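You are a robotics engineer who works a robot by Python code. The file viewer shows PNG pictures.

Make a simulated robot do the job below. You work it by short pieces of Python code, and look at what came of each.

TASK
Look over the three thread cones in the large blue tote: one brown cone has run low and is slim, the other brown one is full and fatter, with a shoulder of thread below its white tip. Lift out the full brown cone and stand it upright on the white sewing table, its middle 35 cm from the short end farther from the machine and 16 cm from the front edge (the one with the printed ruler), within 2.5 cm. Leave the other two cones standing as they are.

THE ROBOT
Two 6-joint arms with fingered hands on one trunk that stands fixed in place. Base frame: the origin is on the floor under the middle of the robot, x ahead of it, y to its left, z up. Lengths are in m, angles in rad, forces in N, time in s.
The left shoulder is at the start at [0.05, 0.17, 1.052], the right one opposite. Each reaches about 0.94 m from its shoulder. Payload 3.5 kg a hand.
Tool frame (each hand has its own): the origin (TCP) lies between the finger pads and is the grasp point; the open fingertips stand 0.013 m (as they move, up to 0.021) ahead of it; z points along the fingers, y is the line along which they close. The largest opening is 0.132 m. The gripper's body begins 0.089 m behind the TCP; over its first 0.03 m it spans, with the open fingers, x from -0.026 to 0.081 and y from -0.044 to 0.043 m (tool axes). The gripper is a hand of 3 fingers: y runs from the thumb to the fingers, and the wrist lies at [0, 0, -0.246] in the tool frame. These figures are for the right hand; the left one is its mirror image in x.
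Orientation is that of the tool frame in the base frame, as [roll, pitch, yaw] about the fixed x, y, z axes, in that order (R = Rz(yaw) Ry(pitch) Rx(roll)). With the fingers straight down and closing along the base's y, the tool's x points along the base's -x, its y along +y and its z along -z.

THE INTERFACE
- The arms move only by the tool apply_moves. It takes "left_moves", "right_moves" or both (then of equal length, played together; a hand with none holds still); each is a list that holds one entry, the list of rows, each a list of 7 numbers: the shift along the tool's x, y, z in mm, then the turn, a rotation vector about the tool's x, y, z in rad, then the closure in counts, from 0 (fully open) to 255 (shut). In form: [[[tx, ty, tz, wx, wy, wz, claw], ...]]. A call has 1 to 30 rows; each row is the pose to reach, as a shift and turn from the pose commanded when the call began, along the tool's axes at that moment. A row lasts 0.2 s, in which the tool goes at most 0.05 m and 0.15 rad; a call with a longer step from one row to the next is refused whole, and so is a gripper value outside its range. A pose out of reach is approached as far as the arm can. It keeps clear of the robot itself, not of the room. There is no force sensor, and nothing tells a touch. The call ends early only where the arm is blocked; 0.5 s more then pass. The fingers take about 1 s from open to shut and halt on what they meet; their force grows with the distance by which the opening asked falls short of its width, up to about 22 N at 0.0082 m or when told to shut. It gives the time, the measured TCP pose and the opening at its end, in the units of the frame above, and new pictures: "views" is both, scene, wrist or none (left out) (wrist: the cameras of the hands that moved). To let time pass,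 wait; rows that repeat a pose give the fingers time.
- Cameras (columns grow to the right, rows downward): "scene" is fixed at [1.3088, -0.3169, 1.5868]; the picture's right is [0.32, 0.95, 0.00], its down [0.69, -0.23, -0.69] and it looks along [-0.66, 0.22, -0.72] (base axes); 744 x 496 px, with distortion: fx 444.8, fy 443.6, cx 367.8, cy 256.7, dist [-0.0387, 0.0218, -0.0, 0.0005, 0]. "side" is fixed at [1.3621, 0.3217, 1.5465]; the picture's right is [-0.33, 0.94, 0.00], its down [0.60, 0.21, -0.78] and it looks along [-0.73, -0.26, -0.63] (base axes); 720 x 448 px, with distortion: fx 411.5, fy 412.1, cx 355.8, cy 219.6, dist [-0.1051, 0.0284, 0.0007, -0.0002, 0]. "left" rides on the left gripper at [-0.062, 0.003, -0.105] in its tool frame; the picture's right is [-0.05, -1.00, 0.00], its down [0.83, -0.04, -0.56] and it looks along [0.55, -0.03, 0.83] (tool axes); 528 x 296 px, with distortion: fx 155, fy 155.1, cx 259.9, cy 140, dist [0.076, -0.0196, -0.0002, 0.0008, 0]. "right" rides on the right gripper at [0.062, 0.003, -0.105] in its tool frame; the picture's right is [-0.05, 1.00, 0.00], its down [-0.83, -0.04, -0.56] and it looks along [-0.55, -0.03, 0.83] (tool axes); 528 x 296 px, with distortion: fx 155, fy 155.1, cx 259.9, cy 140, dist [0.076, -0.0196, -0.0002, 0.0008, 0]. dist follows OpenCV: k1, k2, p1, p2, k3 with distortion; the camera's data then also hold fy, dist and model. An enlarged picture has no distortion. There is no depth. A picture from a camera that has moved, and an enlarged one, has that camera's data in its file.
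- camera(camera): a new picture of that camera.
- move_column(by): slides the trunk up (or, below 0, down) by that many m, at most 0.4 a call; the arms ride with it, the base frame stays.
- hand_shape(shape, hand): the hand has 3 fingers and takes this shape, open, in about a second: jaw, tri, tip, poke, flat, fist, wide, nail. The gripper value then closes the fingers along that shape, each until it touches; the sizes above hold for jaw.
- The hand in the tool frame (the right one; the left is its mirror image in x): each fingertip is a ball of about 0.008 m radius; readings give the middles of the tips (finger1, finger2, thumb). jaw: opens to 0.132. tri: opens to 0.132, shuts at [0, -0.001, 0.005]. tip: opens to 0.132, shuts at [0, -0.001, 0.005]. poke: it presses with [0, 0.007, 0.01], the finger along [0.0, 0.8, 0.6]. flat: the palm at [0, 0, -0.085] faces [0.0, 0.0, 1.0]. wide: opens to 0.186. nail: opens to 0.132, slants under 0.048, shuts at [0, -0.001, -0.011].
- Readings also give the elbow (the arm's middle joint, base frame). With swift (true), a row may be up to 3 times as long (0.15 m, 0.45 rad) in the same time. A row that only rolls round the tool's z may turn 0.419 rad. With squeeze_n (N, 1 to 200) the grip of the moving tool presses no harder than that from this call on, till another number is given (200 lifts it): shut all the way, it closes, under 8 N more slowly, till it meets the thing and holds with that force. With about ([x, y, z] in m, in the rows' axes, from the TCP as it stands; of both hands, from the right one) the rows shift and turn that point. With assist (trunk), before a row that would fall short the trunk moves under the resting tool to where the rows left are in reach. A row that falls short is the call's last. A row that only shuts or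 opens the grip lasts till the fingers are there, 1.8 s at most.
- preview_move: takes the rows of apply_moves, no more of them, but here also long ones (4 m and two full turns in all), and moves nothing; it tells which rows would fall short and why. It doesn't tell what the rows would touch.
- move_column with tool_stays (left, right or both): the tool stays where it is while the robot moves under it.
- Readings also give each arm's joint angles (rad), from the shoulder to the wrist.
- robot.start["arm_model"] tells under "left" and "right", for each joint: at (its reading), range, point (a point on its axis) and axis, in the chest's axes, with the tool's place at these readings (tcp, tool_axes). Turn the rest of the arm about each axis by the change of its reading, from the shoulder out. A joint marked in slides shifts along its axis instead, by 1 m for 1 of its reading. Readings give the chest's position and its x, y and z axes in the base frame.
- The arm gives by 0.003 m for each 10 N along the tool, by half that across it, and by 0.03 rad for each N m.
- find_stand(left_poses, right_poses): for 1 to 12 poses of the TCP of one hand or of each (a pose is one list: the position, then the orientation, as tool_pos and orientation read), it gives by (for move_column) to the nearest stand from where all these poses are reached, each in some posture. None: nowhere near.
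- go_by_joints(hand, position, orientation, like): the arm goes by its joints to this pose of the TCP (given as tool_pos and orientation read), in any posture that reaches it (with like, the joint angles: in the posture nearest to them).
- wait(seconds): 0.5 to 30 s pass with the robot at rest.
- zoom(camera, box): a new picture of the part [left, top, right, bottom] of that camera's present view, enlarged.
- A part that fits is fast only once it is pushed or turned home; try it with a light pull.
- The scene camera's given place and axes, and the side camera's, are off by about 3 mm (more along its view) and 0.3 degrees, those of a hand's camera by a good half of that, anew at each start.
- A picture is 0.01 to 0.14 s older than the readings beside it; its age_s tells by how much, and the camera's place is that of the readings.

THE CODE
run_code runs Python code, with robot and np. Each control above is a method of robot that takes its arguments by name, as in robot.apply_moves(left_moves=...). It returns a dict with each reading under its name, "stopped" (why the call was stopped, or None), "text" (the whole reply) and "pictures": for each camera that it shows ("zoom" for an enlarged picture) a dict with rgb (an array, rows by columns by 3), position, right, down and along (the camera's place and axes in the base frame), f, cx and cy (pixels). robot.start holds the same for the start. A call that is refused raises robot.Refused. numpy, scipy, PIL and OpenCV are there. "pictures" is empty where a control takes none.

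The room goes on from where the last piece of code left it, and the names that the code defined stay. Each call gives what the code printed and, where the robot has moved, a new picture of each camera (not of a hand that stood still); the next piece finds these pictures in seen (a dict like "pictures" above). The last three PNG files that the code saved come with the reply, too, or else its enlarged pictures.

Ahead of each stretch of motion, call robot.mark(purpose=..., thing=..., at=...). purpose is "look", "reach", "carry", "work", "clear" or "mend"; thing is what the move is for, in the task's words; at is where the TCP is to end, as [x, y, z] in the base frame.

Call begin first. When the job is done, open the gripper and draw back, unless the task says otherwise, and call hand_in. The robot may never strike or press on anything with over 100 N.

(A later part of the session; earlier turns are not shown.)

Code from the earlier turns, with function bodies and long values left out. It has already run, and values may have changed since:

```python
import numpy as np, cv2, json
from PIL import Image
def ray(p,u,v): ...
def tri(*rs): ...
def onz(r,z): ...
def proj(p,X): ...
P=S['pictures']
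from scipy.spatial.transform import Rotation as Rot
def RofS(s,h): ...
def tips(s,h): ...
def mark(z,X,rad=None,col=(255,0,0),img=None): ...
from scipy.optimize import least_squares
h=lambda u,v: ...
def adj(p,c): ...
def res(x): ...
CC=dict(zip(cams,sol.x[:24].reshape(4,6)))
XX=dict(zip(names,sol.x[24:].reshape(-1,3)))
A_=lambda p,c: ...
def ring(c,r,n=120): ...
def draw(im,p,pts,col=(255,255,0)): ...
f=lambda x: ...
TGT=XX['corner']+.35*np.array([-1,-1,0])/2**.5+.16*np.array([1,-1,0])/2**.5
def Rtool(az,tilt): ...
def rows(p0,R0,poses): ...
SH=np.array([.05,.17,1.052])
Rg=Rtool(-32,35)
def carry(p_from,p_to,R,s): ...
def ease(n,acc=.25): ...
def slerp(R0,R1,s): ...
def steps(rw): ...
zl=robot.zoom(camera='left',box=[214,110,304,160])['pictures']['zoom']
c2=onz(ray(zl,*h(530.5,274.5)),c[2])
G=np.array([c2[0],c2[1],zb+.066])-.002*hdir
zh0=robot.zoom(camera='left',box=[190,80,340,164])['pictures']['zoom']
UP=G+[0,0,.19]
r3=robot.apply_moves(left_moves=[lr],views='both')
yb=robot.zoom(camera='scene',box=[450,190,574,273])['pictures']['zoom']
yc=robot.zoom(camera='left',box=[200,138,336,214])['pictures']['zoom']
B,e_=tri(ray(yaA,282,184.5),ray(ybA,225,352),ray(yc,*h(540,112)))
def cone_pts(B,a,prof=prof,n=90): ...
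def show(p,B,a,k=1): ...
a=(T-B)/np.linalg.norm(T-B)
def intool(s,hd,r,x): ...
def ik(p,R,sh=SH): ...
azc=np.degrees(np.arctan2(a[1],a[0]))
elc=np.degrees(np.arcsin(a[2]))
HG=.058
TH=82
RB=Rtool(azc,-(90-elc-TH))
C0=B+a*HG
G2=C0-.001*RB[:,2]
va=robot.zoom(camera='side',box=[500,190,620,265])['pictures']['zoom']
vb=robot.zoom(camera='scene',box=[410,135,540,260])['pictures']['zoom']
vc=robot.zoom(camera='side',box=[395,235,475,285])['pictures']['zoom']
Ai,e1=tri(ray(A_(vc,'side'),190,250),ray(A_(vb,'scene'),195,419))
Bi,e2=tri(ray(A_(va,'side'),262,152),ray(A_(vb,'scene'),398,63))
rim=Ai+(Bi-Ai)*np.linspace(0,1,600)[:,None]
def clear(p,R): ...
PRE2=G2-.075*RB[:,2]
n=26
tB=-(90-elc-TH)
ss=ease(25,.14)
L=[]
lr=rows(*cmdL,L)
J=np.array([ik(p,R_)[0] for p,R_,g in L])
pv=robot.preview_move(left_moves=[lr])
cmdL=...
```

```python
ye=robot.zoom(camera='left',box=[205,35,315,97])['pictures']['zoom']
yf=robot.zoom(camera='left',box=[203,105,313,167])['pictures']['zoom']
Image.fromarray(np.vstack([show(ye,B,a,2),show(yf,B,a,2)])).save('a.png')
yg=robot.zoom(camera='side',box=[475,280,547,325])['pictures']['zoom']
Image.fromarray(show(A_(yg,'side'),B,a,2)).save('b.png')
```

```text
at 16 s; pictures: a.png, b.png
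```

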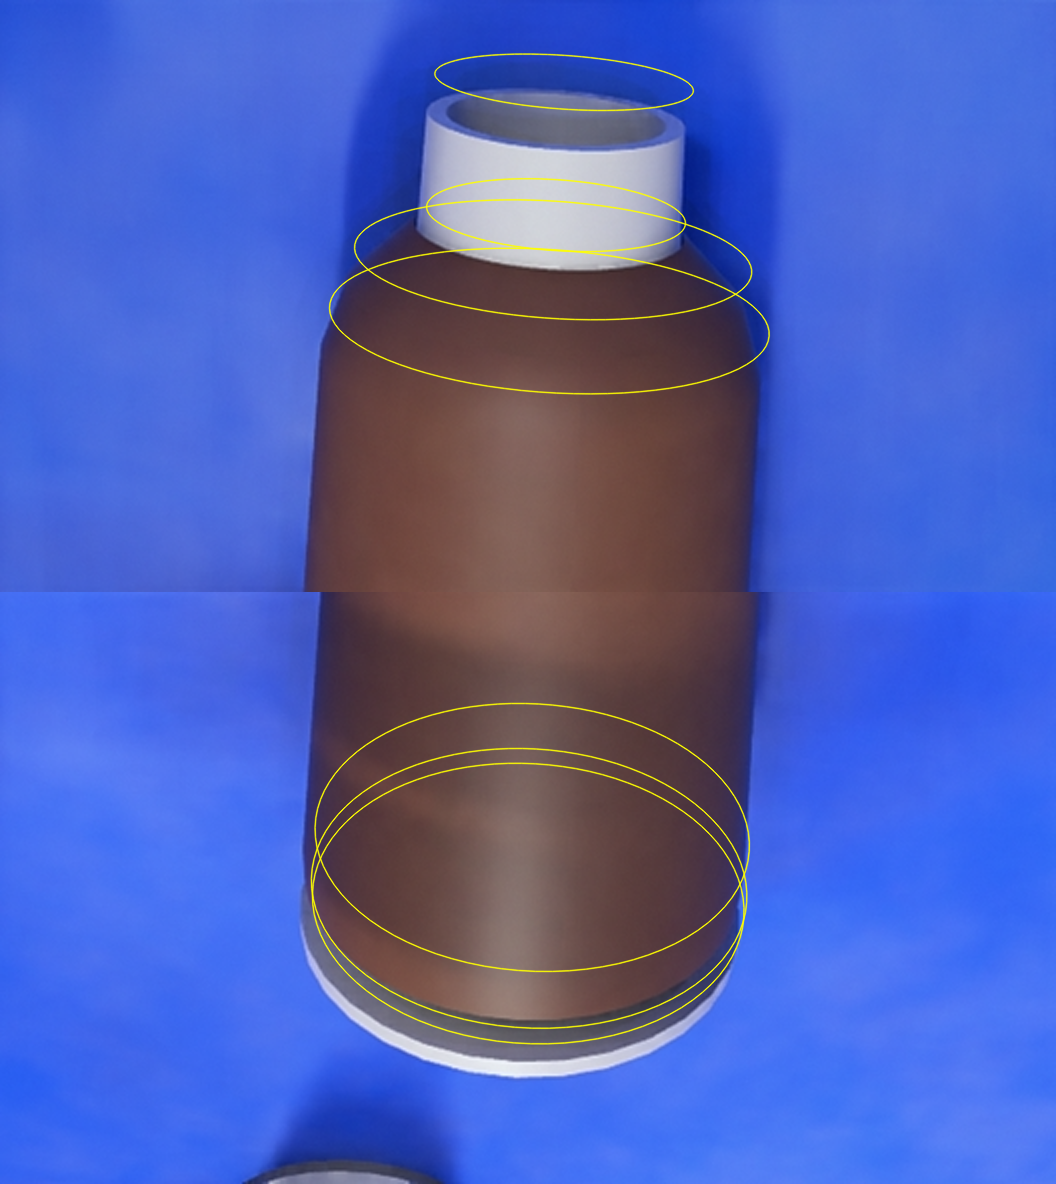

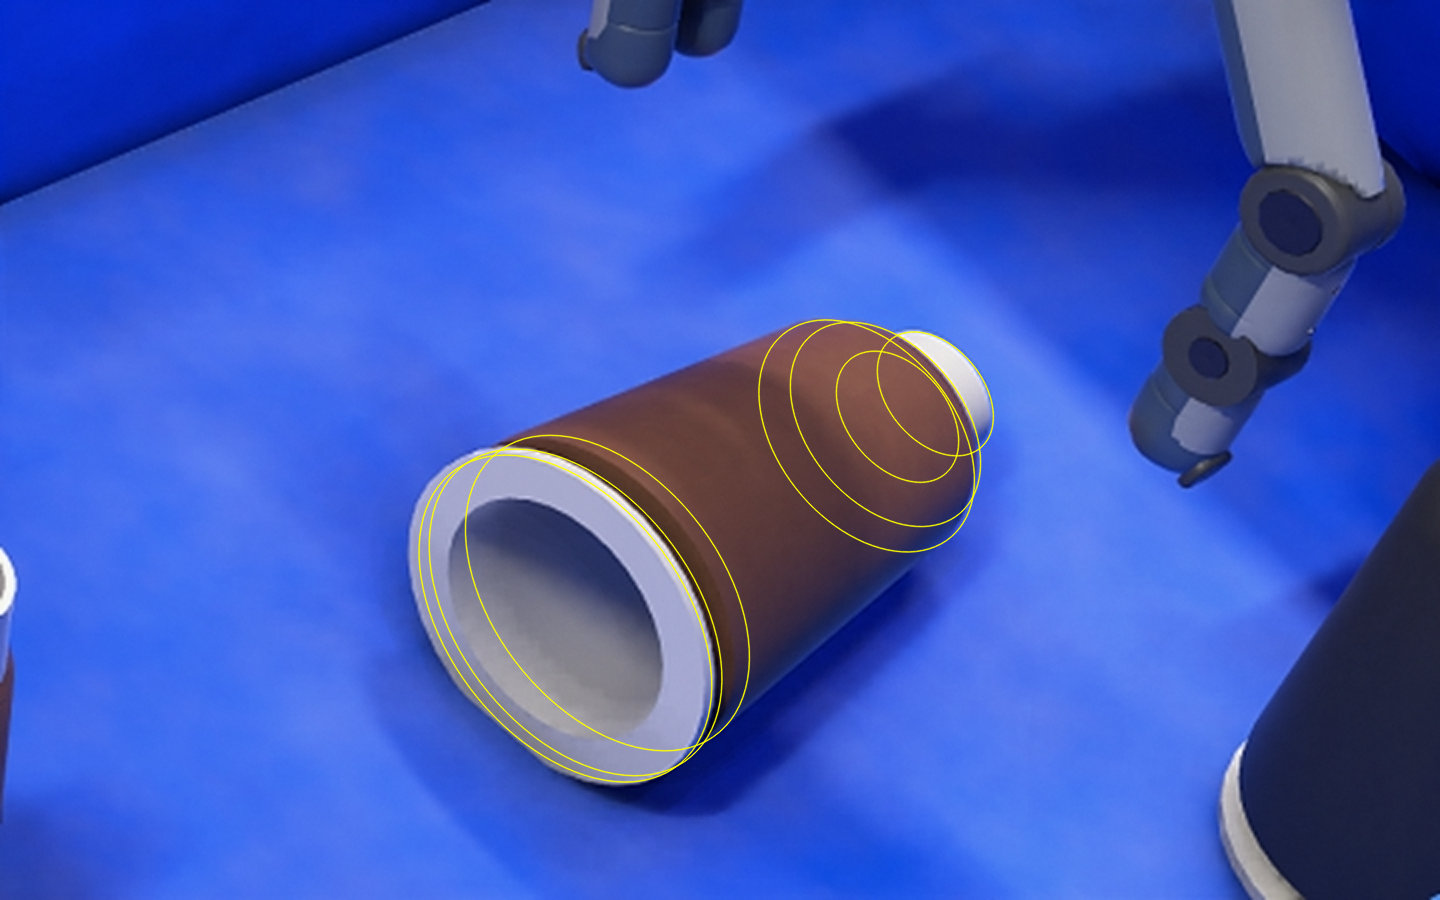

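```python
def circ(c,a,r,n=720):
    u=np.cross(a,[.3,.1,.9]);u/=np.linalg.norm(u);v=np.cross(a,u);t=np.linspace(0,2*np.pi,n)[:,None]; return c+r*(np.cos(t)*u+np.sin(t)*v)
def cdist(p,c,a,r,pts):
    q=proj(p,circ(c,a,r,180)).astype(np.float32); m=q.mean(0); out=[]
    q=proj(p,circ(c,a,r,180)); d=q[1:]-q[:-1]
    for pt in pts:
        t=np.clip(((pt-q[:-1])*d).sum(1)/(d*d).sum(1),0,1); e=pt-(q[:-1]+t[:,None]*d); i=np.argmin((e*e).sum(1))
        out.append((d[i,0]*e[i,1]-d[i,1]*e[i,0])/np.linalg.norm(d[i]))
    return np.array(out)
def sph(az,el): return np.array([np.cos(el)*np.cos(az),np.cos(el)*np.sin(az),np.sin(el)])
def hadj(p,m,Rt,e):  # mount error m in tool axes, reading error e in base axes
    return adj(p,np.r_[Rt@m[:3],Rt@m[3:]]+e)
H=lambda pts,dv=0:np.array([h(u,v-dv) for u,v in pts])
obs=[('e','tip',ye,H([(426,114),(685,127),(555,150),(540,89),(480,141),(630,149)])),
('e','base',yf,H([(520,1078),(420,1061),(620,1062),(330,997),(710,1004),(302,920)],592)),
('side','base',yg,H([(410,545),(430,478),(490,449),(600,492),(680,590),(714,690),(690,755),(620,785)])),
('side','tip',yg,H([(912,331),(960,352),(991,410)])),
('scene','base',yb,np.array([(173,350),(225,312),(277,352),(190,323),(260,322)])),
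('c','tip',yc,H([(490,510),(449,490),(532,497)])),('c','base',yc,H([(480,84),(430,92),(560,90)])),
('l','top',zl,H([(391,272),(670,275),(530,135),(530,414)])),
('g','top',zh0,H([(358,265),(740,265),(549,73),(549,455)]))]
def res2(x):
    B_=x[:3];a_=sph(*x[3:5]);Ln,rb,rt=x[5:8];top=x[8:11];m=x[11:17];E=x[17:].reshape(-1,6);r=[]
    for k,w,p,pts in obs:
        if k in('side','scene'): q=adj(adj(p,CC[k]),E[['side','scene'].index(k)])
        else: q=hadj(p,m,RB if k=='e' else Rg,E[2+'eclg'.index(k)])
        cc,aa,rr={'tip':(B_+a_*Ln,a_,rt),'base':(B_,a_,rb),'top':(top,np.array([0,0,1.]),rt)}[w]
        r+=list(cdist(q,cc,aa,rr,pts)/1.)
    r+=list(m[:3]/.0018)+list(m[3:]/.003)
    for i,e in enumerate(E): r+=list(e[:3]/(.0015 if i<2 else .001))+list(e[3:]/(.0015 if i<2 else .003))
    r+=list((top-XX['full'])/.002)
    return np.array(r)
x0=np.r_[B,np.radians([azc,elc]),.114,.0325,.0128,c2,np.zeros(6+36)]
s2=least_squares(res2,x0,x_scale=.003,diff_step=None)
x=s2.x; print(2*s2.cost,x[:3],np.degrees(x[3:5]),x[5:8],x[8:11],x[11:17]); print(x[17:].reshape(-1,6))
print(np.sqrt(np.diag(np.linalg.inv(s2.jac.T@s2.jac)))[:17])
B2=x[:3].copy();a2=sph(*x[3:5]);MNT=x[11:17].copy();LEN,RBASE,RTIP=x[5:8]
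print('grasp point',B2+a2*HG,'old',C0,'in tool',RB.T@(B2+a2*HG-C0))
```

```text
33.005351454328405 [0.3129 0.5207 0.3672] [143.2136  -5.8514] [0.1149 0.0332 0.0128] [0.3538 0.5305 0.4518] [-0.0006  0.0001  0.0004 -0.0001  0.0006 -0.0011]
[[-0.     -0.0004 -0.0001 -0.0003  0.0001  0.0002]
 [-0.0001 -0.0003 -0.     -0.0004  0.0002  0.0003]
 [-0.      0.0004  0.0003 -0.0006 -0.0013  0.001 ]
 [ 0.0001 -0.0001 -0.0002 -0.0003 -0.0005  0.0005]
 [ 0.0002  0.0001  0.0003  0.0001 -0.0004  0.    ]
 [ 0.0001  0.0001 -0.0005  0.0001  0.      0.    ]]
[0.001  0.0009 0.0015 0.003  0.0053 0.0006 0.0001 0.0001 0.0011 0.001
 0.0014 0.0011 0.0009 0.0013 0.0028 0.0026 0.0026]
grasp point [0.2667 0.5552 0.3613] old [0.2643 0.5576 0.3591] in tool [ 0.0037  0.0005 -0.0014]
at 16 s; pictures: none, as the robot has not moved
```

```python
G2=B2+a2*HG-np.array([0,0,.0016])
L=[(PRE2+(G2-PRE2)*s,RB,round(60+15*s)) for s in ease(5,.3)]+[(G2,RB,255)]
lr=rows(*cmdL,L); print(steps(lr))
robot.mark(purpose='mend',thing='full brown thread cone',at=[float(v) for v in G2])
r5=robot.apply_moves(left_moves=[lr],squeeze_n=200,views='both'); print(r5['text'])
cmdL=(G2.copy(),RB.copy())
tp=tips(r5,'left'); print('tips: height along cone, distance from axis',[( (t-B2)@a2, np.linalg.norm(np.cross(t-B2,a2))) for t in tp])
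yh0=robot.zoom(camera='left',box=[120,0,400,157])['pictures']['zoom']
yg1=robot.zoom(camera='side',box=[475,280,547,325])['pictures']['zoom']
Image.fromarray(show(yh0,B2,a2,2)).save('a.png');Image.fromarray(show(A_(yg1,'side'),B2,a2,2)).save('b.png')
```

```text
(np.float64(20.78495593687811), np.float64(0.0))
time_s: 20.4
left_tool_pos: [0.2648, 0.5563, 0.3611]
left_orientation: [3.14, -0.238, -0.639]
left_finger_gap: 0.0469
left_shape: jaw
left_fingertips: [[-0.0123, 0.0215, 0.0041], [0.0125, 0.0256, 0.0036], [0.0008, -0.0387, 0.0038]]
left_joint angles: [1.19, 0.789, 0.0, 0.22, 0.302, -0.876, 2.679]
left_elbow: [0.1931, 0.5252, 0.6707]
right_tool_pos: [0.4138, -0.3307, 0.9731]
right_orientation: [-3.141, 0.001, -3.142]
right_finger_gap: 0.1318
right_shape: jaw
right_fingertips: [[0.012, 0.0739, 0.0052], [-0.0116, 0.0739, 0.0053], [0.0001, -0.0752, 0.0039]]
right_joint angles: [0.419, 1.97, 0.0, 0.012, 0.0, -1.969, -1.991]
right_elbow: [0.33, -0.2952, 1.1812]
left joints allow a turn about the tool's z of: [5.585, -0.349]
trunk travel left (down, up): [-0.537, 0.173]
chest position: [0.0001, -0.0009, 1.051]
chest axes: [[1.0, 0.0, 0.0003], [0.0, 1.0, -0.0004], [-0.0003, 0.0004, 1.0]]
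tips: height along cone, distance from axis [(np.float64(0.07171948851675605), np.float64(0.02251421666091822)), (np.float64(0.047204371961970054), np.float64(0.02587344416071438)), (np.float64(0.058950241940769206), np.float64(0.038634096137873386))]
at 20 s; pictures: scene, left, side, a.png, b.png
```

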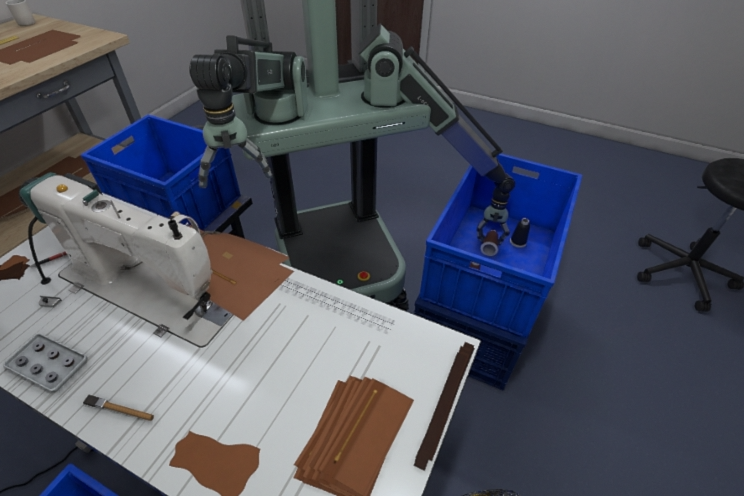

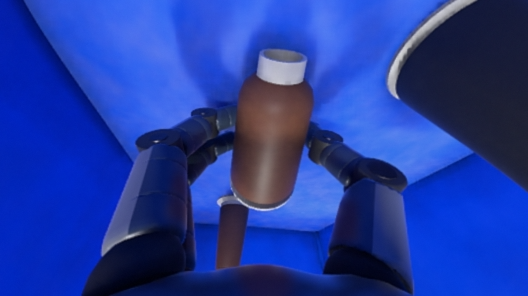

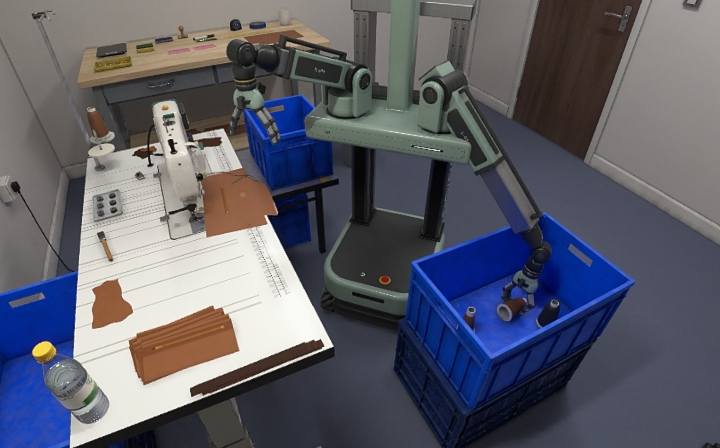

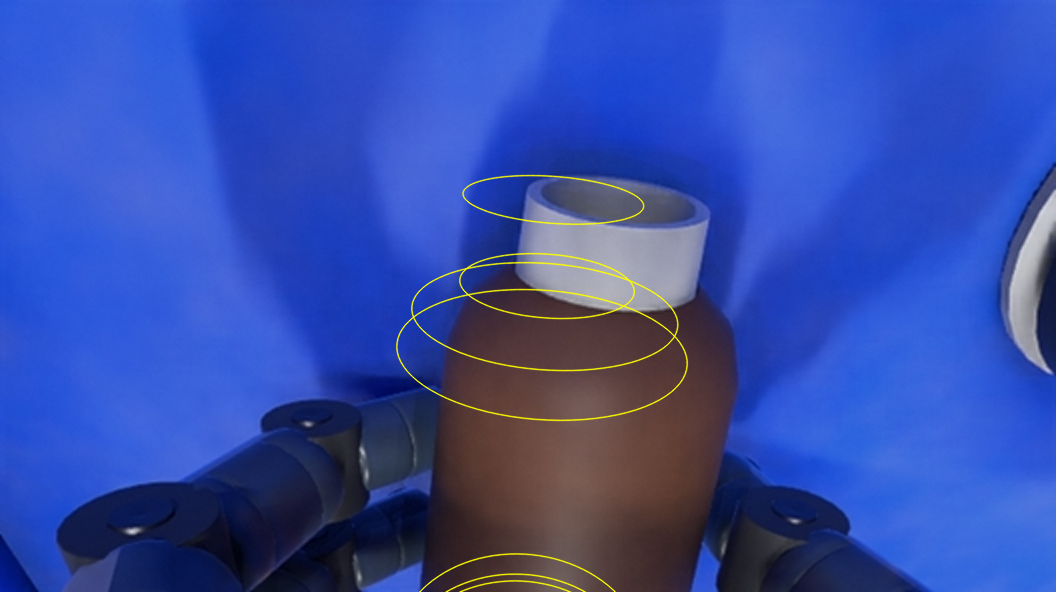

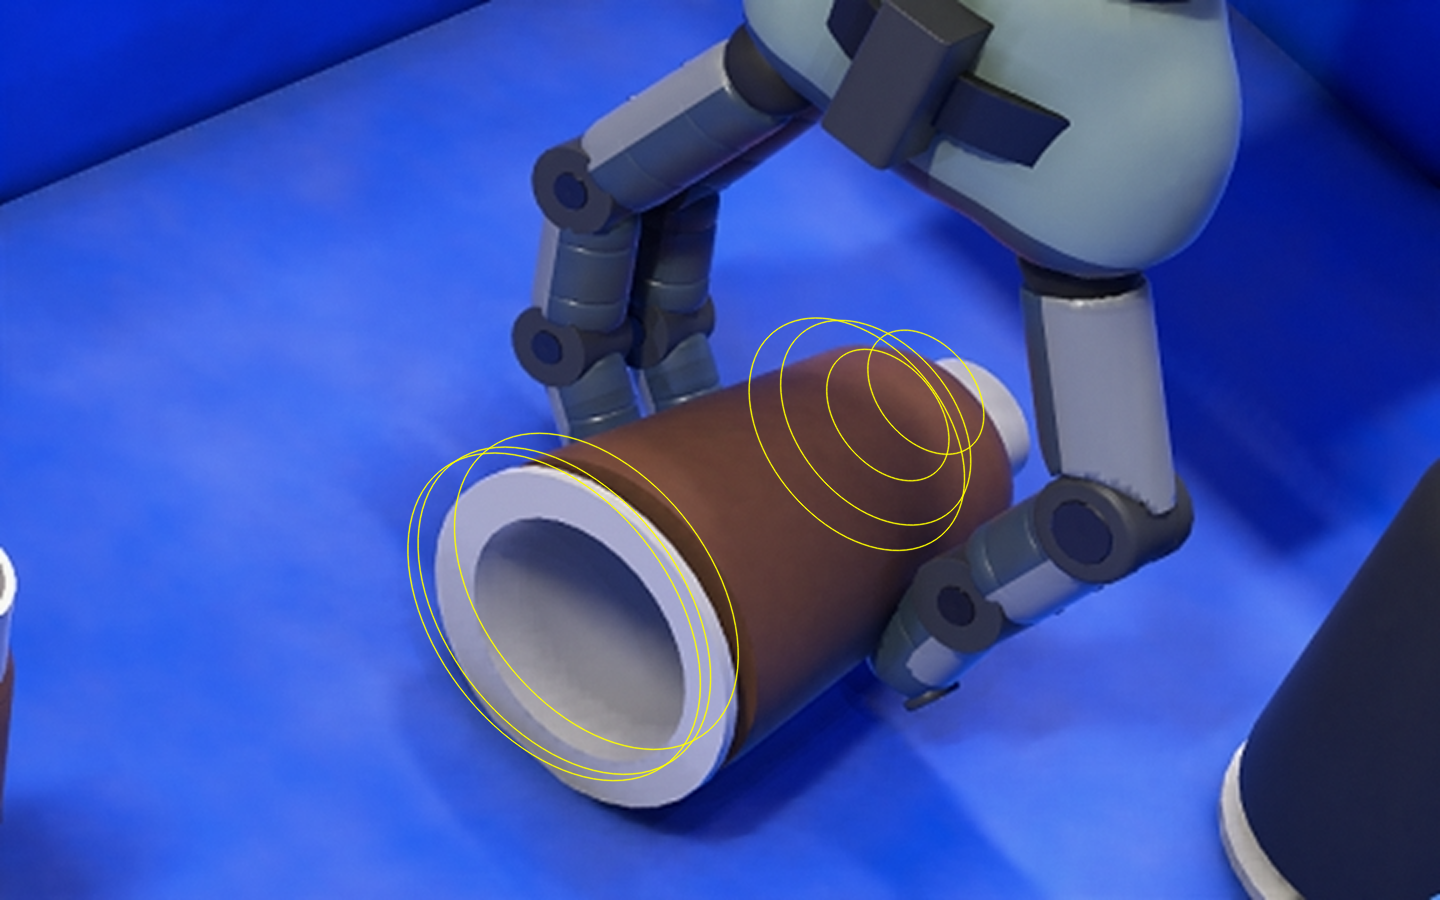

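```python
UP2=G2+[0,0,.03]
L=[(G2+[0,0,d],RB,255) for d in (.004,.012,.022,.03)]
robot.mark(purpose='carry',thing='full brown thread cone',at=[float(v) for v in TGT+[0,0,HG]])
r6=robot.apply_moves(left_moves=[rows(*cmdL,L)],views='both'); print(r6['text'])
cmdL=(UP2.copy(),RB.copy())
yh1=robot.zoom(camera='left',box=[120,0,400,157])['pictures']['zoom']
yg2=robot.zoom(camera='side',box=[475,275,547,320])['pictures']['zoom']
Image.fromarray(np.vstack([yh0['rgb'],yh1['rgb']])).save('a.png');Image.fromarray(yg2['rgb']).save('b.png')
```

```text
time_s: 21.6
left_tool_pos: [0.2664, 0.5536, 0.3924]
left_orientation: [3.14, -0.238, -0.639]
left_finger_gap: 0.0462
left_shape: jaw
left_fingertips: [[-0.0123, 0.0215, 0.0041], [0.0125, 0.0256, 0.0036], [0.0008, -0.0387, 0.0038]]
left_joint angles: [1.185, 0.822, 0.0, 0.197, 0.293, -0.906, 2.697]
left_elbow: [0.1905, 0.5186, 0.6981]
right_tool_pos: [0.4138, -0.3308, 0.9731]
right_orientation: [-3.141, 0.001, -3.142]
right_finger_gap: 0.1318
right_shape: jaw
right_fingertips: [[0.012, 0.0739, 0.0052], [-0.0116, 0.0739, 0.0053], [0.0001, -0.0752, 0.0039]]
right_joint angles: [0.419, 1.97, 0.0, 0.012, 0.0, -1.969, -1.991]
right_elbow: [0.33, -0.2952, 1.1812]
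left joints allow a turn about the tool's z of: [5.585, -0.175]
trunk travel left (down, up): [-0.537, 0.173]
chest position: [0.0001, -0.001, 1.0511]
chest axes: [[1.0, 0.0, 0.0003], [0.0, 1.0, -0.0003], [-0.0003, 0.0003, 1.0]]
at 22 s; pictures: scene, left, side, a.png, b.png
```

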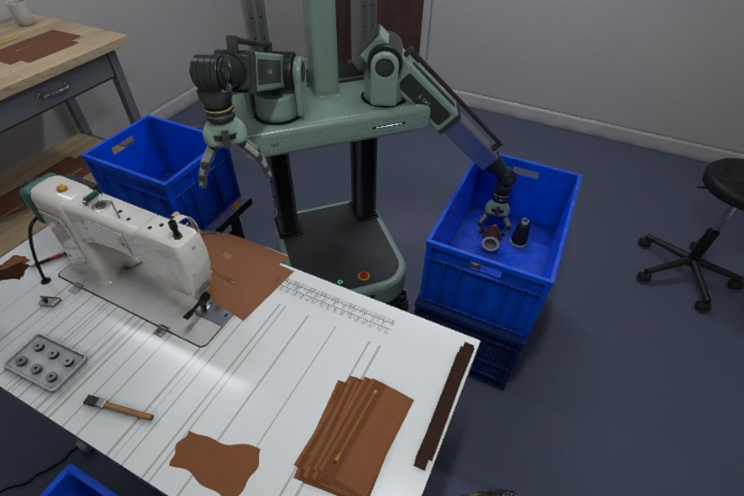

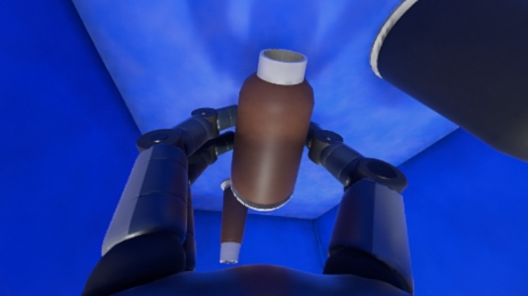

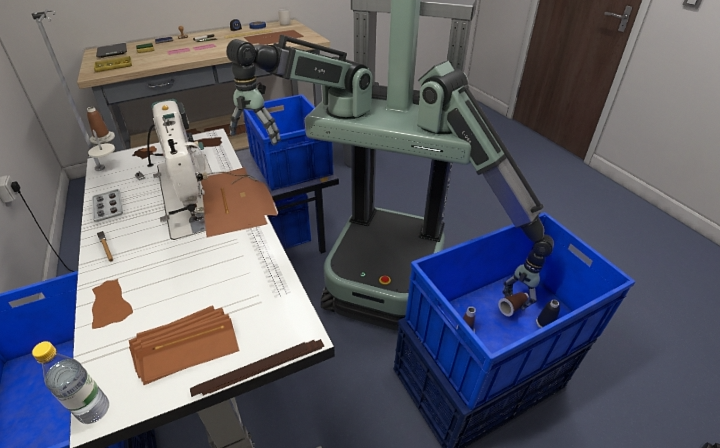

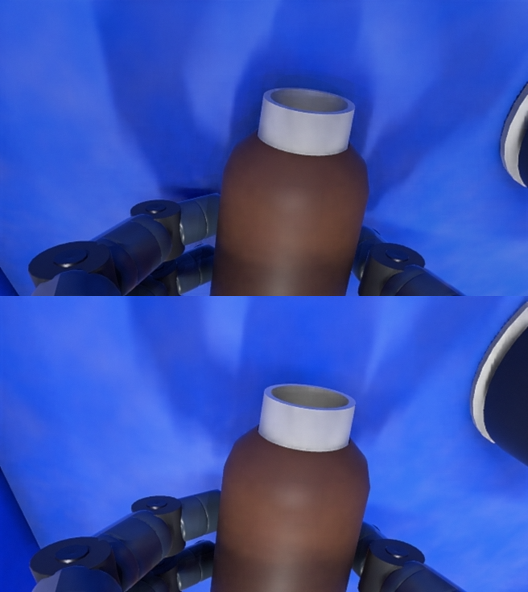

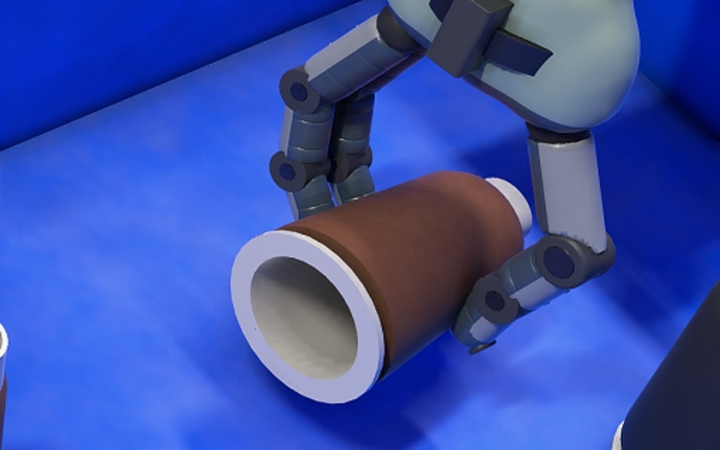

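```python
k1=robot.zoom(camera='left',box=[230,38,330,94])['pictures']['zoom']
k2=robot.zoom(camera='left',box=[210,162,310,218])['pictures']['zoom']
k3=robot.zoom(camera='scene',box=[460,215,520,255])['pictures']['zoom']
up2=lambda p:cv2.resize(p['rgb'],None,fx=2,fy=2,interpolation=cv2.INTER_CUBIC)
Image.fromarray(np.vstack([up2(k1),up2(k2)])).save('a.png');Image.fromarray(k3['rgb']).save('b.png')
```

```text
at 22 s; pictures: a.png, b.png
```

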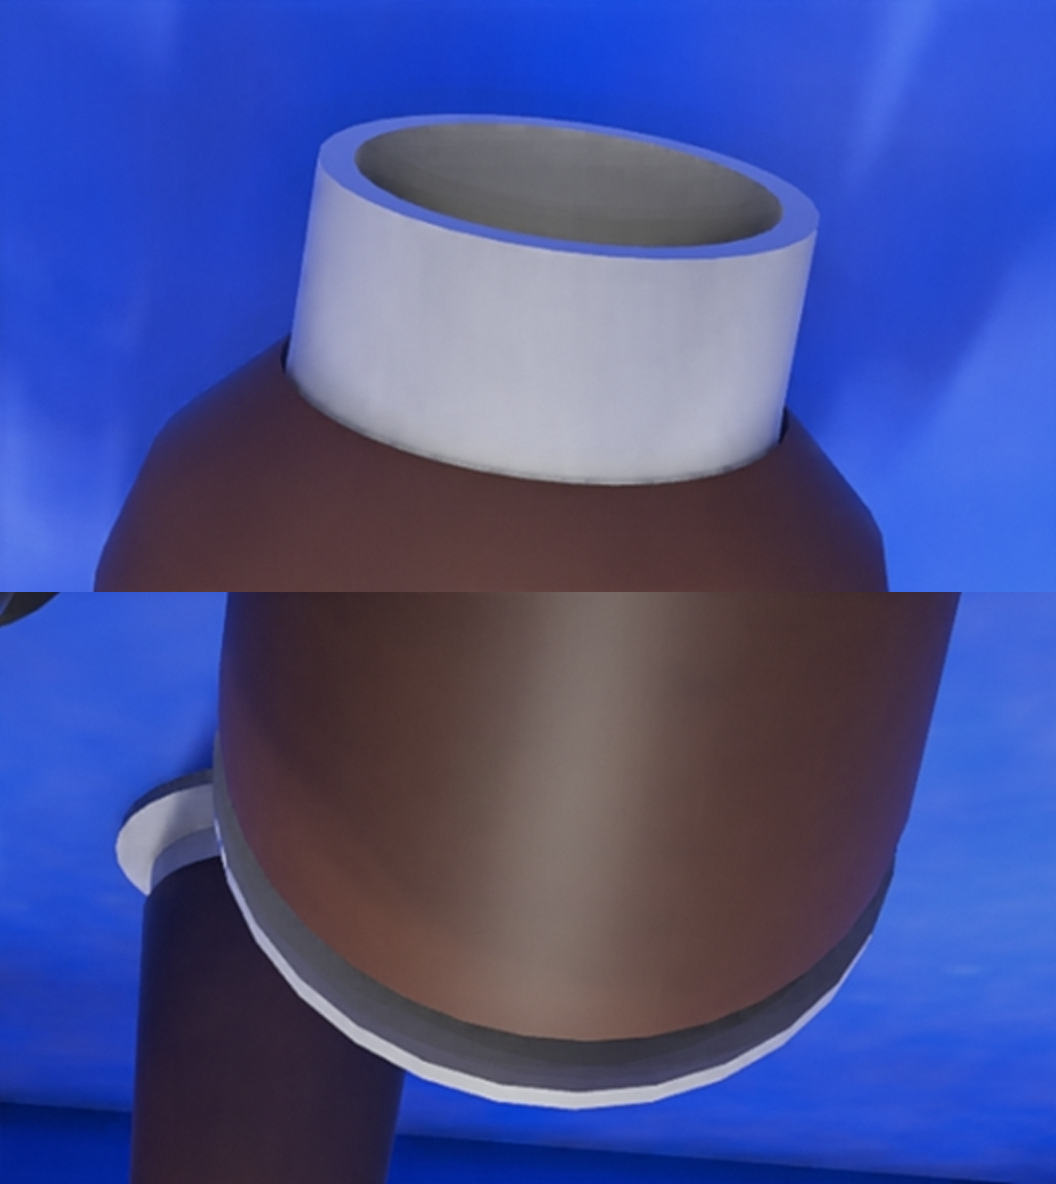

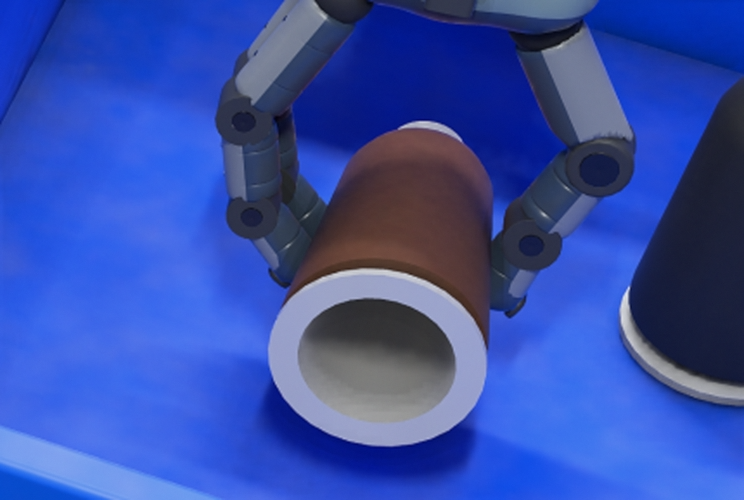

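```python
def inhand(state,obs,x0):
    Rt=RofS(state,'left'); pt=np.array(state['left_tool_pos'])
    def f(x):
        B_=x[:3];a_=sph(*x[3:5]); B_=pt+Rt@B_; a_=Rt@a_; r=[]
        for i,(k,w,p,pts) in enumerate(obs):
            if k=='left': q=hadj(p,MNT,Rt,np.zeros(6))
            else:
                j=['side','scene'].index(k); q=adj(adj(p,CC[k]),np.r_[x[5+3*j:8+3*j],0,0,0])
            r+=list(cdist(q,B_+a_*(LEN if w=='tip' else 0),a_,RTIP if w=='tip' else RBASE,pts))
        return np.r_[r,x[5:]/.002]
    s=least_squares(f,np.r_[x0,np.zeros(6)],x_scale=.003)
    print('cost',2*s.cost,'sd',np.sqrt(np.diag(np.linalg.inv(s.jac.T@s.jac)))[:5],s.x[5:])
    return s.x[:5]
ob=[('left','tip',k1,H([(319,155),(819,215),(470,114),(660,259),(570,122),(560,251),(700,149),(420,220)])),
('left','base',k2,H([(575,1107),(420,1072),(720,1079),(300,995),(830,1002)],592)),
('side','base',yg2,np.array([(231,280),(280,230),(384,350),(335,403),(341,257),(268,367)])),
('scene','base',k3,np.array([(269,350),(487,362),(370,270),(383,446)]))]
xh=inhand(r6,ob,np.r_[.058,-.006,.008,np.pi,-.14]); bt=xh[:3]; at=sph(*xh[3:]); print(bt,at,'mid',bt+at*HG)
def upright(R):
    v=R@at; ax=np.cross(v,[0,0,1.]); return Rot.from_rotvec(ax/np.linalg.norm(ax)*np.arcsin(np.linalg.norm(ax))).as_matrix()@R
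RP=upright(Rtool(-58,82)); PL=TGT-RP@bt; print(PL,RP,ik(PL,RP))
OV=PL+[0,0,.035]
from scipy.interpolate import PchipInterpolator as PC
pol=lambda p:(np.degrees(np.arctan2(p[1]-SH[1],p[0]-SH[0])),np.hypot(*(p-SH)[:2]),p[2])
a0,r0,z0=pol(UP2); a1,r1_,z1_=pol(OV)
U=[0,.1,.22,.36,.5,.65,.8,.92,1]
K=np.array([[a0,r0,z0,azc,tB],[a0,r0+.005,.53,azc-8,tB+2],[a0-2,.465,.70,112,-6],[48,.49,.845,72,0],[26,.54,.895,25,8],[2,.63,.905,-18,28],[-19,.74,.90,-45,58],[-29,.80,.878,-56,78],[a1,r1_,z1_,-58,82]])
sp=PC(U,K); dR=Rtool(-58,82).T@RP
def pose(u):
    az,r,z,psi,t=sp(u); w=np.clip((u-.5)/.45,0,1)
    return np.array([SH[0]+r*np.cos(np.radians(az)),SH[1]+r*np.sin(np.radians(az)),z]),Rtool(psi,t)@slerp(np.eye(3),dR,w)
def seg(u0,u1,n,acc):
    us=np.linspace(u0,u1,400); ps=[pose(u) for u in us]
    dl=[np.hypot(np.linalg.norm(p[0]-q[0])/.05,Rot.from_matrix(p[1].T@q[1]).magnitude()/.15) for p,q in zip(ps[:-1],ps[1:])]
    cl=np.r_[0,np.cumsum(dl)]; return [(*pose(np.interp(s*cl[-1],cl,us)),255) for s in ease(n,acc)]
LA=seg(0,.30,16,.25); LB=seg(.30,1,30,.13)
print(steps(rows(*cmdL,LA)),steps(rows(*LA[-1][:2],LB)))
for p,R_,g in (LA+LB)[1::2]:
    j,w=ik(p,R_); print(p,j,w,'low %.3f'%min((p+R_@bt)[2]-RBASE*np.sqrt(max(0,1-(R_@at)[2]**2)),(p+R_@(bt+at*LEN))[2]-RTIP), 'rim %.3f'%clear(p,R_)[0])
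print(robot.preview_move(left_moves=[rows(*cmdL,(LA+LB)[1::2]+[(PL,RP,255)])])['text'])
```

```text
cost 25.859992804187787 sd [0.0001 0.0002 0.0001 0.0016 0.0021] [-0.0003 -0.0016 -0.0022 -0.     -0.0007 -0.0005]
[ 0.0584 -0.0063  0.0098] [-0.9899 -0.0353 -0.1373] mid [ 0.001  -0.0084  0.0018]
[ 0.748  -0.2551  0.8082] [[-0.1025  0.8475  0.5208]
 [ 0.098   0.5296 -0.8426]
 [-0.9899 -0.0353 -0.1373]] (array([-0.3651,  1.2392,  0.2253,  1.7781, -0.6614, -0.3293]), array([ 0.6199, -0.0478,  0.8419]))
(np.float64(40.98931646178729), np.float64(0.10203990832891127)) (np.float64(43.15451009515978), np.float64(0.1449020319015331))
[0.2668 0.5554 0.4118] [ 1.1861  0.847   0.1859  0.2891 -0.9317  2.6917] [0.2204 0.5908 0.6507] low 0.383 rim 0.116
[0.2678 0.5572 0.4756] [ 1.1761  0.9373  0.1485  0.2511 -1.0224  2.6857] [0.2262 0.593  0.7154] low 0.446 rim 0.163
[0.2704 0.5608 0.5561] [ 1.1558  1.0703  0.1105  0.1971 -1.1561  2.6475] [0.2377 0.596  0.7974] low 0.525 rim 0.231
[0.2783 0.5644 0.6274] [ 1.118   1.2046  0.0871  0.1395 -1.2849  2.574 ] [0.2571 0.5957 0.8704] low 0.593 rim 0.296
[0.2899 0.5669 0.6907] [ 1.0735  1.332   0.0739  0.089  -1.4008  2.4644] [0.2789 0.5918 0.9352] low 0.654 rim 0.351
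[0.3071 0.5647 0.7468] [ 1.021   1.4478  0.068   0.0527 -1.5027  2.3313] [0.3031 0.583  0.9921] low 0.708 rim 0.396
[0.3254 0.5584 0.7839] [ 0.971   1.5248  0.067   0.0328 -1.5671  2.23  ] [0.3246 0.5716 1.0296] low 0.744 rim 0.421
[0.3322 0.5556 0.7952] [ 0.9529  1.548   0.0672  0.027  -1.5855  2.1957] [0.3321 0.567  1.0409] low 0.755 rim 0.428
[0.3416 0.5516 0.8088] [ 0.9286  1.5761  0.0678  0.0201 -1.6068  2.1508] [0.3422 0.5606 1.0546] low 0.768 rim 0.437
[0.3726 0.5368 0.8413] [ 0.8505  1.6427  0.071   0.0023 -1.6477  2.0121] [0.373  0.5381 1.0873] low 0.799 rim 0.455
[0.4209 0.5084 0.8662] [ 0.7348  1.6918  0.0771 -0.0099 -1.6568  1.845 ] [0.4161 0.5009 1.112 ] low 0.822 rim 0.466
[0.4737 0.4674 0.8832] [ 0.6071  1.7228  0.0848 -0.0105 -1.6468  1.707 ] [0.4598 0.4547 1.1285] low 0.836 rim 0.474
[0.5251 0.4177 0.8937] [ 0.4801  1.7391  0.0919 -0.0011 -1.6123  1.579 ] [0.4976 0.4031 1.1378] low 0.845 rim 0.478
[0.5738 0.3625 0.8988] [ 0.3632  1.7416  0.0968  0.025  -1.5419  1.4518] [0.526  0.3509 1.1399] low 0.846 rim 0.481
[0.6192 0.3015 0.9025] [ 0.2585  1.7357  0.1004  0.0754 -1.4447  1.326 ] [0.5463 0.3012 1.1374] low 0.846 rim 0.481
[0.6598 0.2332 0.9046] [ 0.1627  1.719   0.1047  0.1532 -1.3296  1.2025] [0.5621 0.2541 1.1295] low 0.844 rim 0.479
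[0.6945 0.1568 0.9049] [ 0.0699  1.6885  0.1104  0.2568 -1.1967  1.0858] [0.5754 0.2068 1.1143] low 0.840 rim 0.474
[0.7224 0.0758 0.9039] [-0.018   1.6425  0.1177  0.3967 -1.0429  0.9573] [0.5862 0.1604 1.0905] low 0.837 rim 0.462
[ 0.7416 -0.0082  0.9021] [-0.1034  1.5829  0.129   0.5889 -0.8866  0.7893] [0.596  0.1134 1.0587] low 0.833 rim 0.445
[ 0.7513 -0.0934  0.8988] [-0.1887  1.511   0.1458  0.8628 -0.7483  0.5473] [0.6047 0.0641 1.0182] low 0.831 rim 0.424
[ 0.7518 -0.1761  0.8888] [-0.2735  1.4192  0.1704  1.2664 -0.6588  0.1798] [0.612  0.0124 0.9628] low 0.825 rim 0.398
[ 0.7484 -0.2397  0.8649] [-0.3461  1.3322  0.2016  1.6136 -0.6488 -0.1436] [ 0.6182 -0.0349  0.9051] low 0.805 rim 0.375
[ 0.748  -0.2551  0.8432] [-0.3651  1.2914  0.2147  1.7115 -0.6524 -0.2452] [ 0.6199 -0.0478  0.8769] low 0.784 rim 0.362
left hand would fall short: row 19 (row 19: joint 6 at its end (1 is at the shoulder); short by 0.063 m and 4.398 rad; another posture of the arm reaches the last pose; with assist the robot looks for a place from which the rows are in reach)
left fingertips at the last pose, as now bent (base frame): [[0.769, -0.249, 0.818], [0.77, -0.244, 0.794], [0.717, -0.279, 0.808]]
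at 22 s; pictures: scene, side
```

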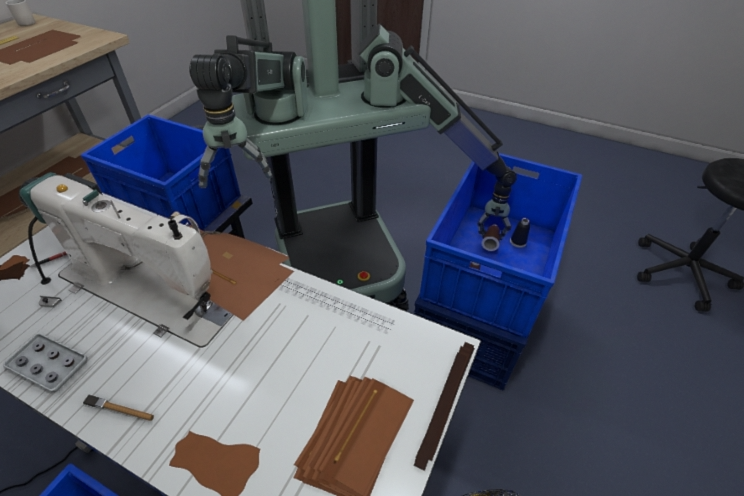

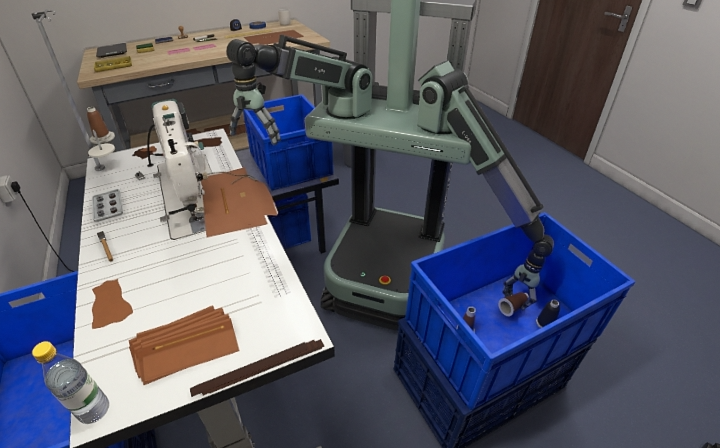

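```python
def rows(p0,R0,poses):
    out=[];prev=np.zeros(3)
    for p,R,g in poses:
        w=Rot.from_matrix(R0.T@R).as_rotvec(); n_=np.linalg.norm(w)
        if n_>1e-6:
            w2=w-2*np.pi*w/n_
            if np.linalg.norm(w2-prev)<np.linalg.norm(w-prev): w=w2
        prev=w; out.append([*map(float,R0.T@(np.array(p)-p0)*1000),*map(float,w),int(g)])
    return out
LA=seg(0,.35,18,.22); LB=seg(.35,1,30,.15)
lb=rows(*LA[-1][:2],LB); print(steps(rows(*cmdL,LA)),steps(lb),np.linalg.norm(lb[-1][3:6]),LA[-1][0])
pv=robot.preview_move(left_moves=[rows(*cmdL,(LA+LB)[1::2]+[(PL,RP,255)])]); print(pv['text'])
if 'every row is in reach' in pv['text']:
    robot.mark(purpose='carry',thing='full brown thread cone',at=[float(v) for v in PL])
    r7=robot.apply_moves(left_moves=[rows(*cmdL,LA)],views='both'); print(r7['text'])
    cmdL=LA[-1][:2]
    yh2=robot.zoom(camera='left',box=[120,0,400,157])['pictures']['zoom']
    Image.fromarray(np.vstack([yh1['rgb'],yh2['rgb']])).save('a.png')
```

```text
(np.float64(42.038454438342555), np.float64(0.11038676291054457)) (np.float64(40.82949337155859), np.float64(0.13014207343004106)) 2.511884904097166 [0.3698 0.5382 0.8391]
every row is in reach
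left fingertips at the last pose, as now bent (base frame): [[0.769, -0.249, 0.818], [0.77, -0.244, 0.794], [0.717, -0.279, 0.808]]
time_s: 25.6
left_tool_pos: [0.3707, 0.5374, 0.8419]
left_orientation: [3.14, -0.011, -1.83]
left_finger_gap: 0.0458
left_shape: jaw
left_fingertips: [[-0.0116, 0.0199, 0.0039], [0.0125, 0.0256, 0.0036], [0.0008, -0.0387, 0.0038]]
left_joint angles: [0.855, 1.646, 0.0, 0.072, 0.002, -1.656, 2.026]
left_elbow: [0.306, 0.4645, 1.08]
right_tool_pos: [0.4139, -0.3308, 0.973]
right_orientation: [-3.141, 0.001, -3.142]
right_finger_gap: 0.1318
right_shape: jaw
right_fingertips: [[0.012, 0.0739, 0.0052], [-0.0116, 0.0739, 0.0053], [0.0001, -0.0752, 0.0039]]
right_joint angles: [0.419, 1.97, 0.0, 0.012, 0.0, -1.969, -1.991]
right_elbow: [0.33, -0.2952, 1.1812]
left joints allow a turn about the tool's z of: [4.887, -0.873]
trunk travel left (down, up): [-0.537, 0.173]
chest position: [0.0003, -0.001, 1.0511]
chest axes: [[1.0, 0.0, 0.0001], [0.0, 1.0, -0.0003], [-0.0001, 0.0003, 1.0]]
at 26 s; pictures: scene, left, side, a.png
```

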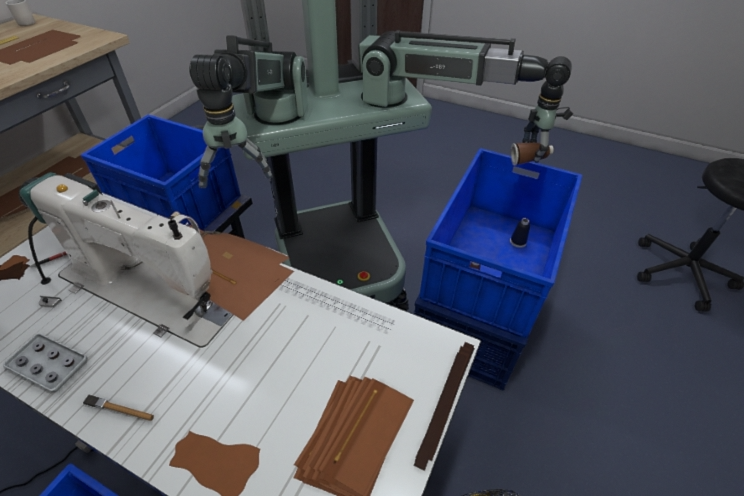

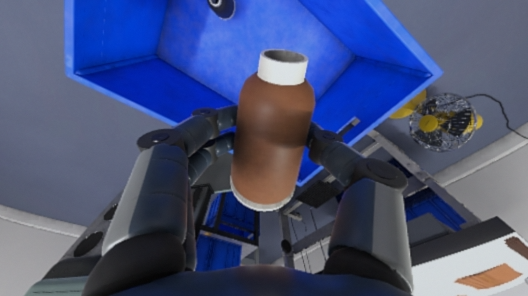

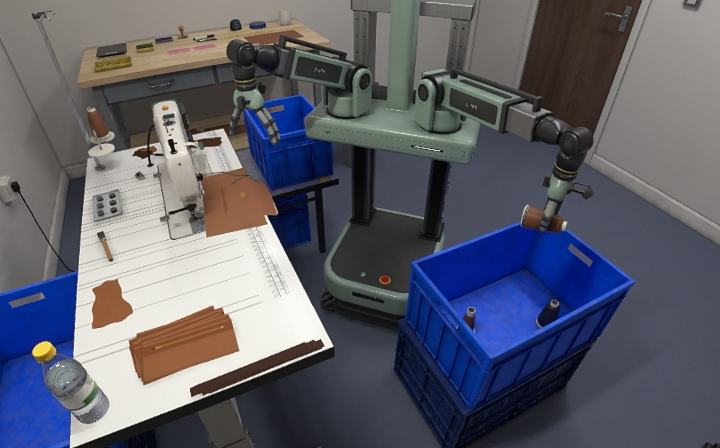

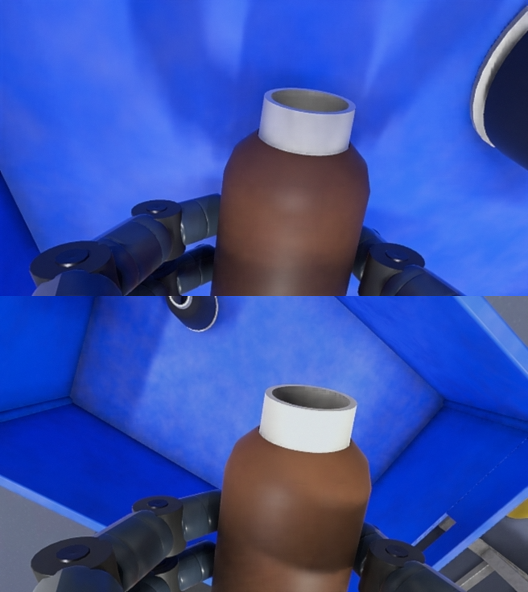

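```python
lb=rows(*cmdL,LB)
pv=robot.preview_move(left_moves=[lb]); print(pv['text'])
if 'every row is in reach' in pv['text']:
    robot.mark(purpose='carry',thing='full brown thread cone',at=[float(v) for v in PL])
    r8=robot.apply_moves(left_moves=[lb],views='both'); print(r8['text'])
    cmdL=LB[-1][:2]
    k1=robot.zoom(camera='left',box=[230,38,330,94])['pictures']['zoom']
    k2=robot.zoom(camera='left',box=[210,162,310,218])['pictures']['zoom']
    Image.fromarray(np.vstack([up2(k1),up2(k2)])).save('a.png')
    q=proj(A_(P['side'],'side'),OV)[0].astype(int); k4=robot.zoom(camera='side',box=[int(q[0])-64,int(q[1])-38,int(q[0])+64,int(q[1])+42])['pictures']['zoom']
    q=proj(A_(P['scene'],'scene'),OV)[0].astype(int); k3=robot.zoom(camera='scene',box=[int(q[0])-75,int(q[1])-45,int(q[0])+75,int(q[1])+55])['pictures']['zoom']
    Image.fromarray(k4['rgb']).save('b.png');Image.fromarray(k3['rgb']).save('c.png')
```

```text
every row is in reach
left fingertips at the last pose, as now bent (base frame): [[0.769, -0.249, 0.853], [0.77, -0.244, 0.829], [0.717, -0.279, 0.843]]
time_s: 32.1
left_tool_pos: [0.7493, -0.2566, 0.8435]
left_orientation: [-2.88, 1.43, 2.391]
left_finger_gap: 0.046
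left_shape: jaw
left_fingertips: [[-0.0116, 0.0199, 0.0039], [0.012, 0.0229, 0.0035], [0.0005, -0.0405, 0.0039]]
left_joint angles: [-0.367, 1.293, 0.0, 0.215, 1.712, -0.649, -0.243]
left_elbow: [0.5281, -0.014, 0.9075]
right_tool_pos: [0.4142, -0.3321, 0.9722]
right_orientation: [3.14, 0.001, -3.142]
right_finger_gap: 0.1318
right_shape: jaw
right_fingertips: [[0.012, 0.0739, 0.0052], [-0.0116, 0.0739, 0.0053], [0.0001, -0.0752, 0.0039]]
right_joint angles: [0.419, 1.969, 0.0, 0.012, 0.0, -1.969, -1.991]
right_elbow: [0.33, -0.2952, 1.1812]
left joints allow a turn about the tool's z of: [2.793, -3.142]
trunk travel left (down, up): [-0.537, 0.173]
chest position: [0.0004, -0.0005, 1.0518]
chest axes: [[1.0, 0.0, -0.0002], [0.0, 1.0, 0.0005], [0.0002, -0.0005, 1.0]]
at 32 s; pictures: scene, left, side, a.png, b.png, c.png
```

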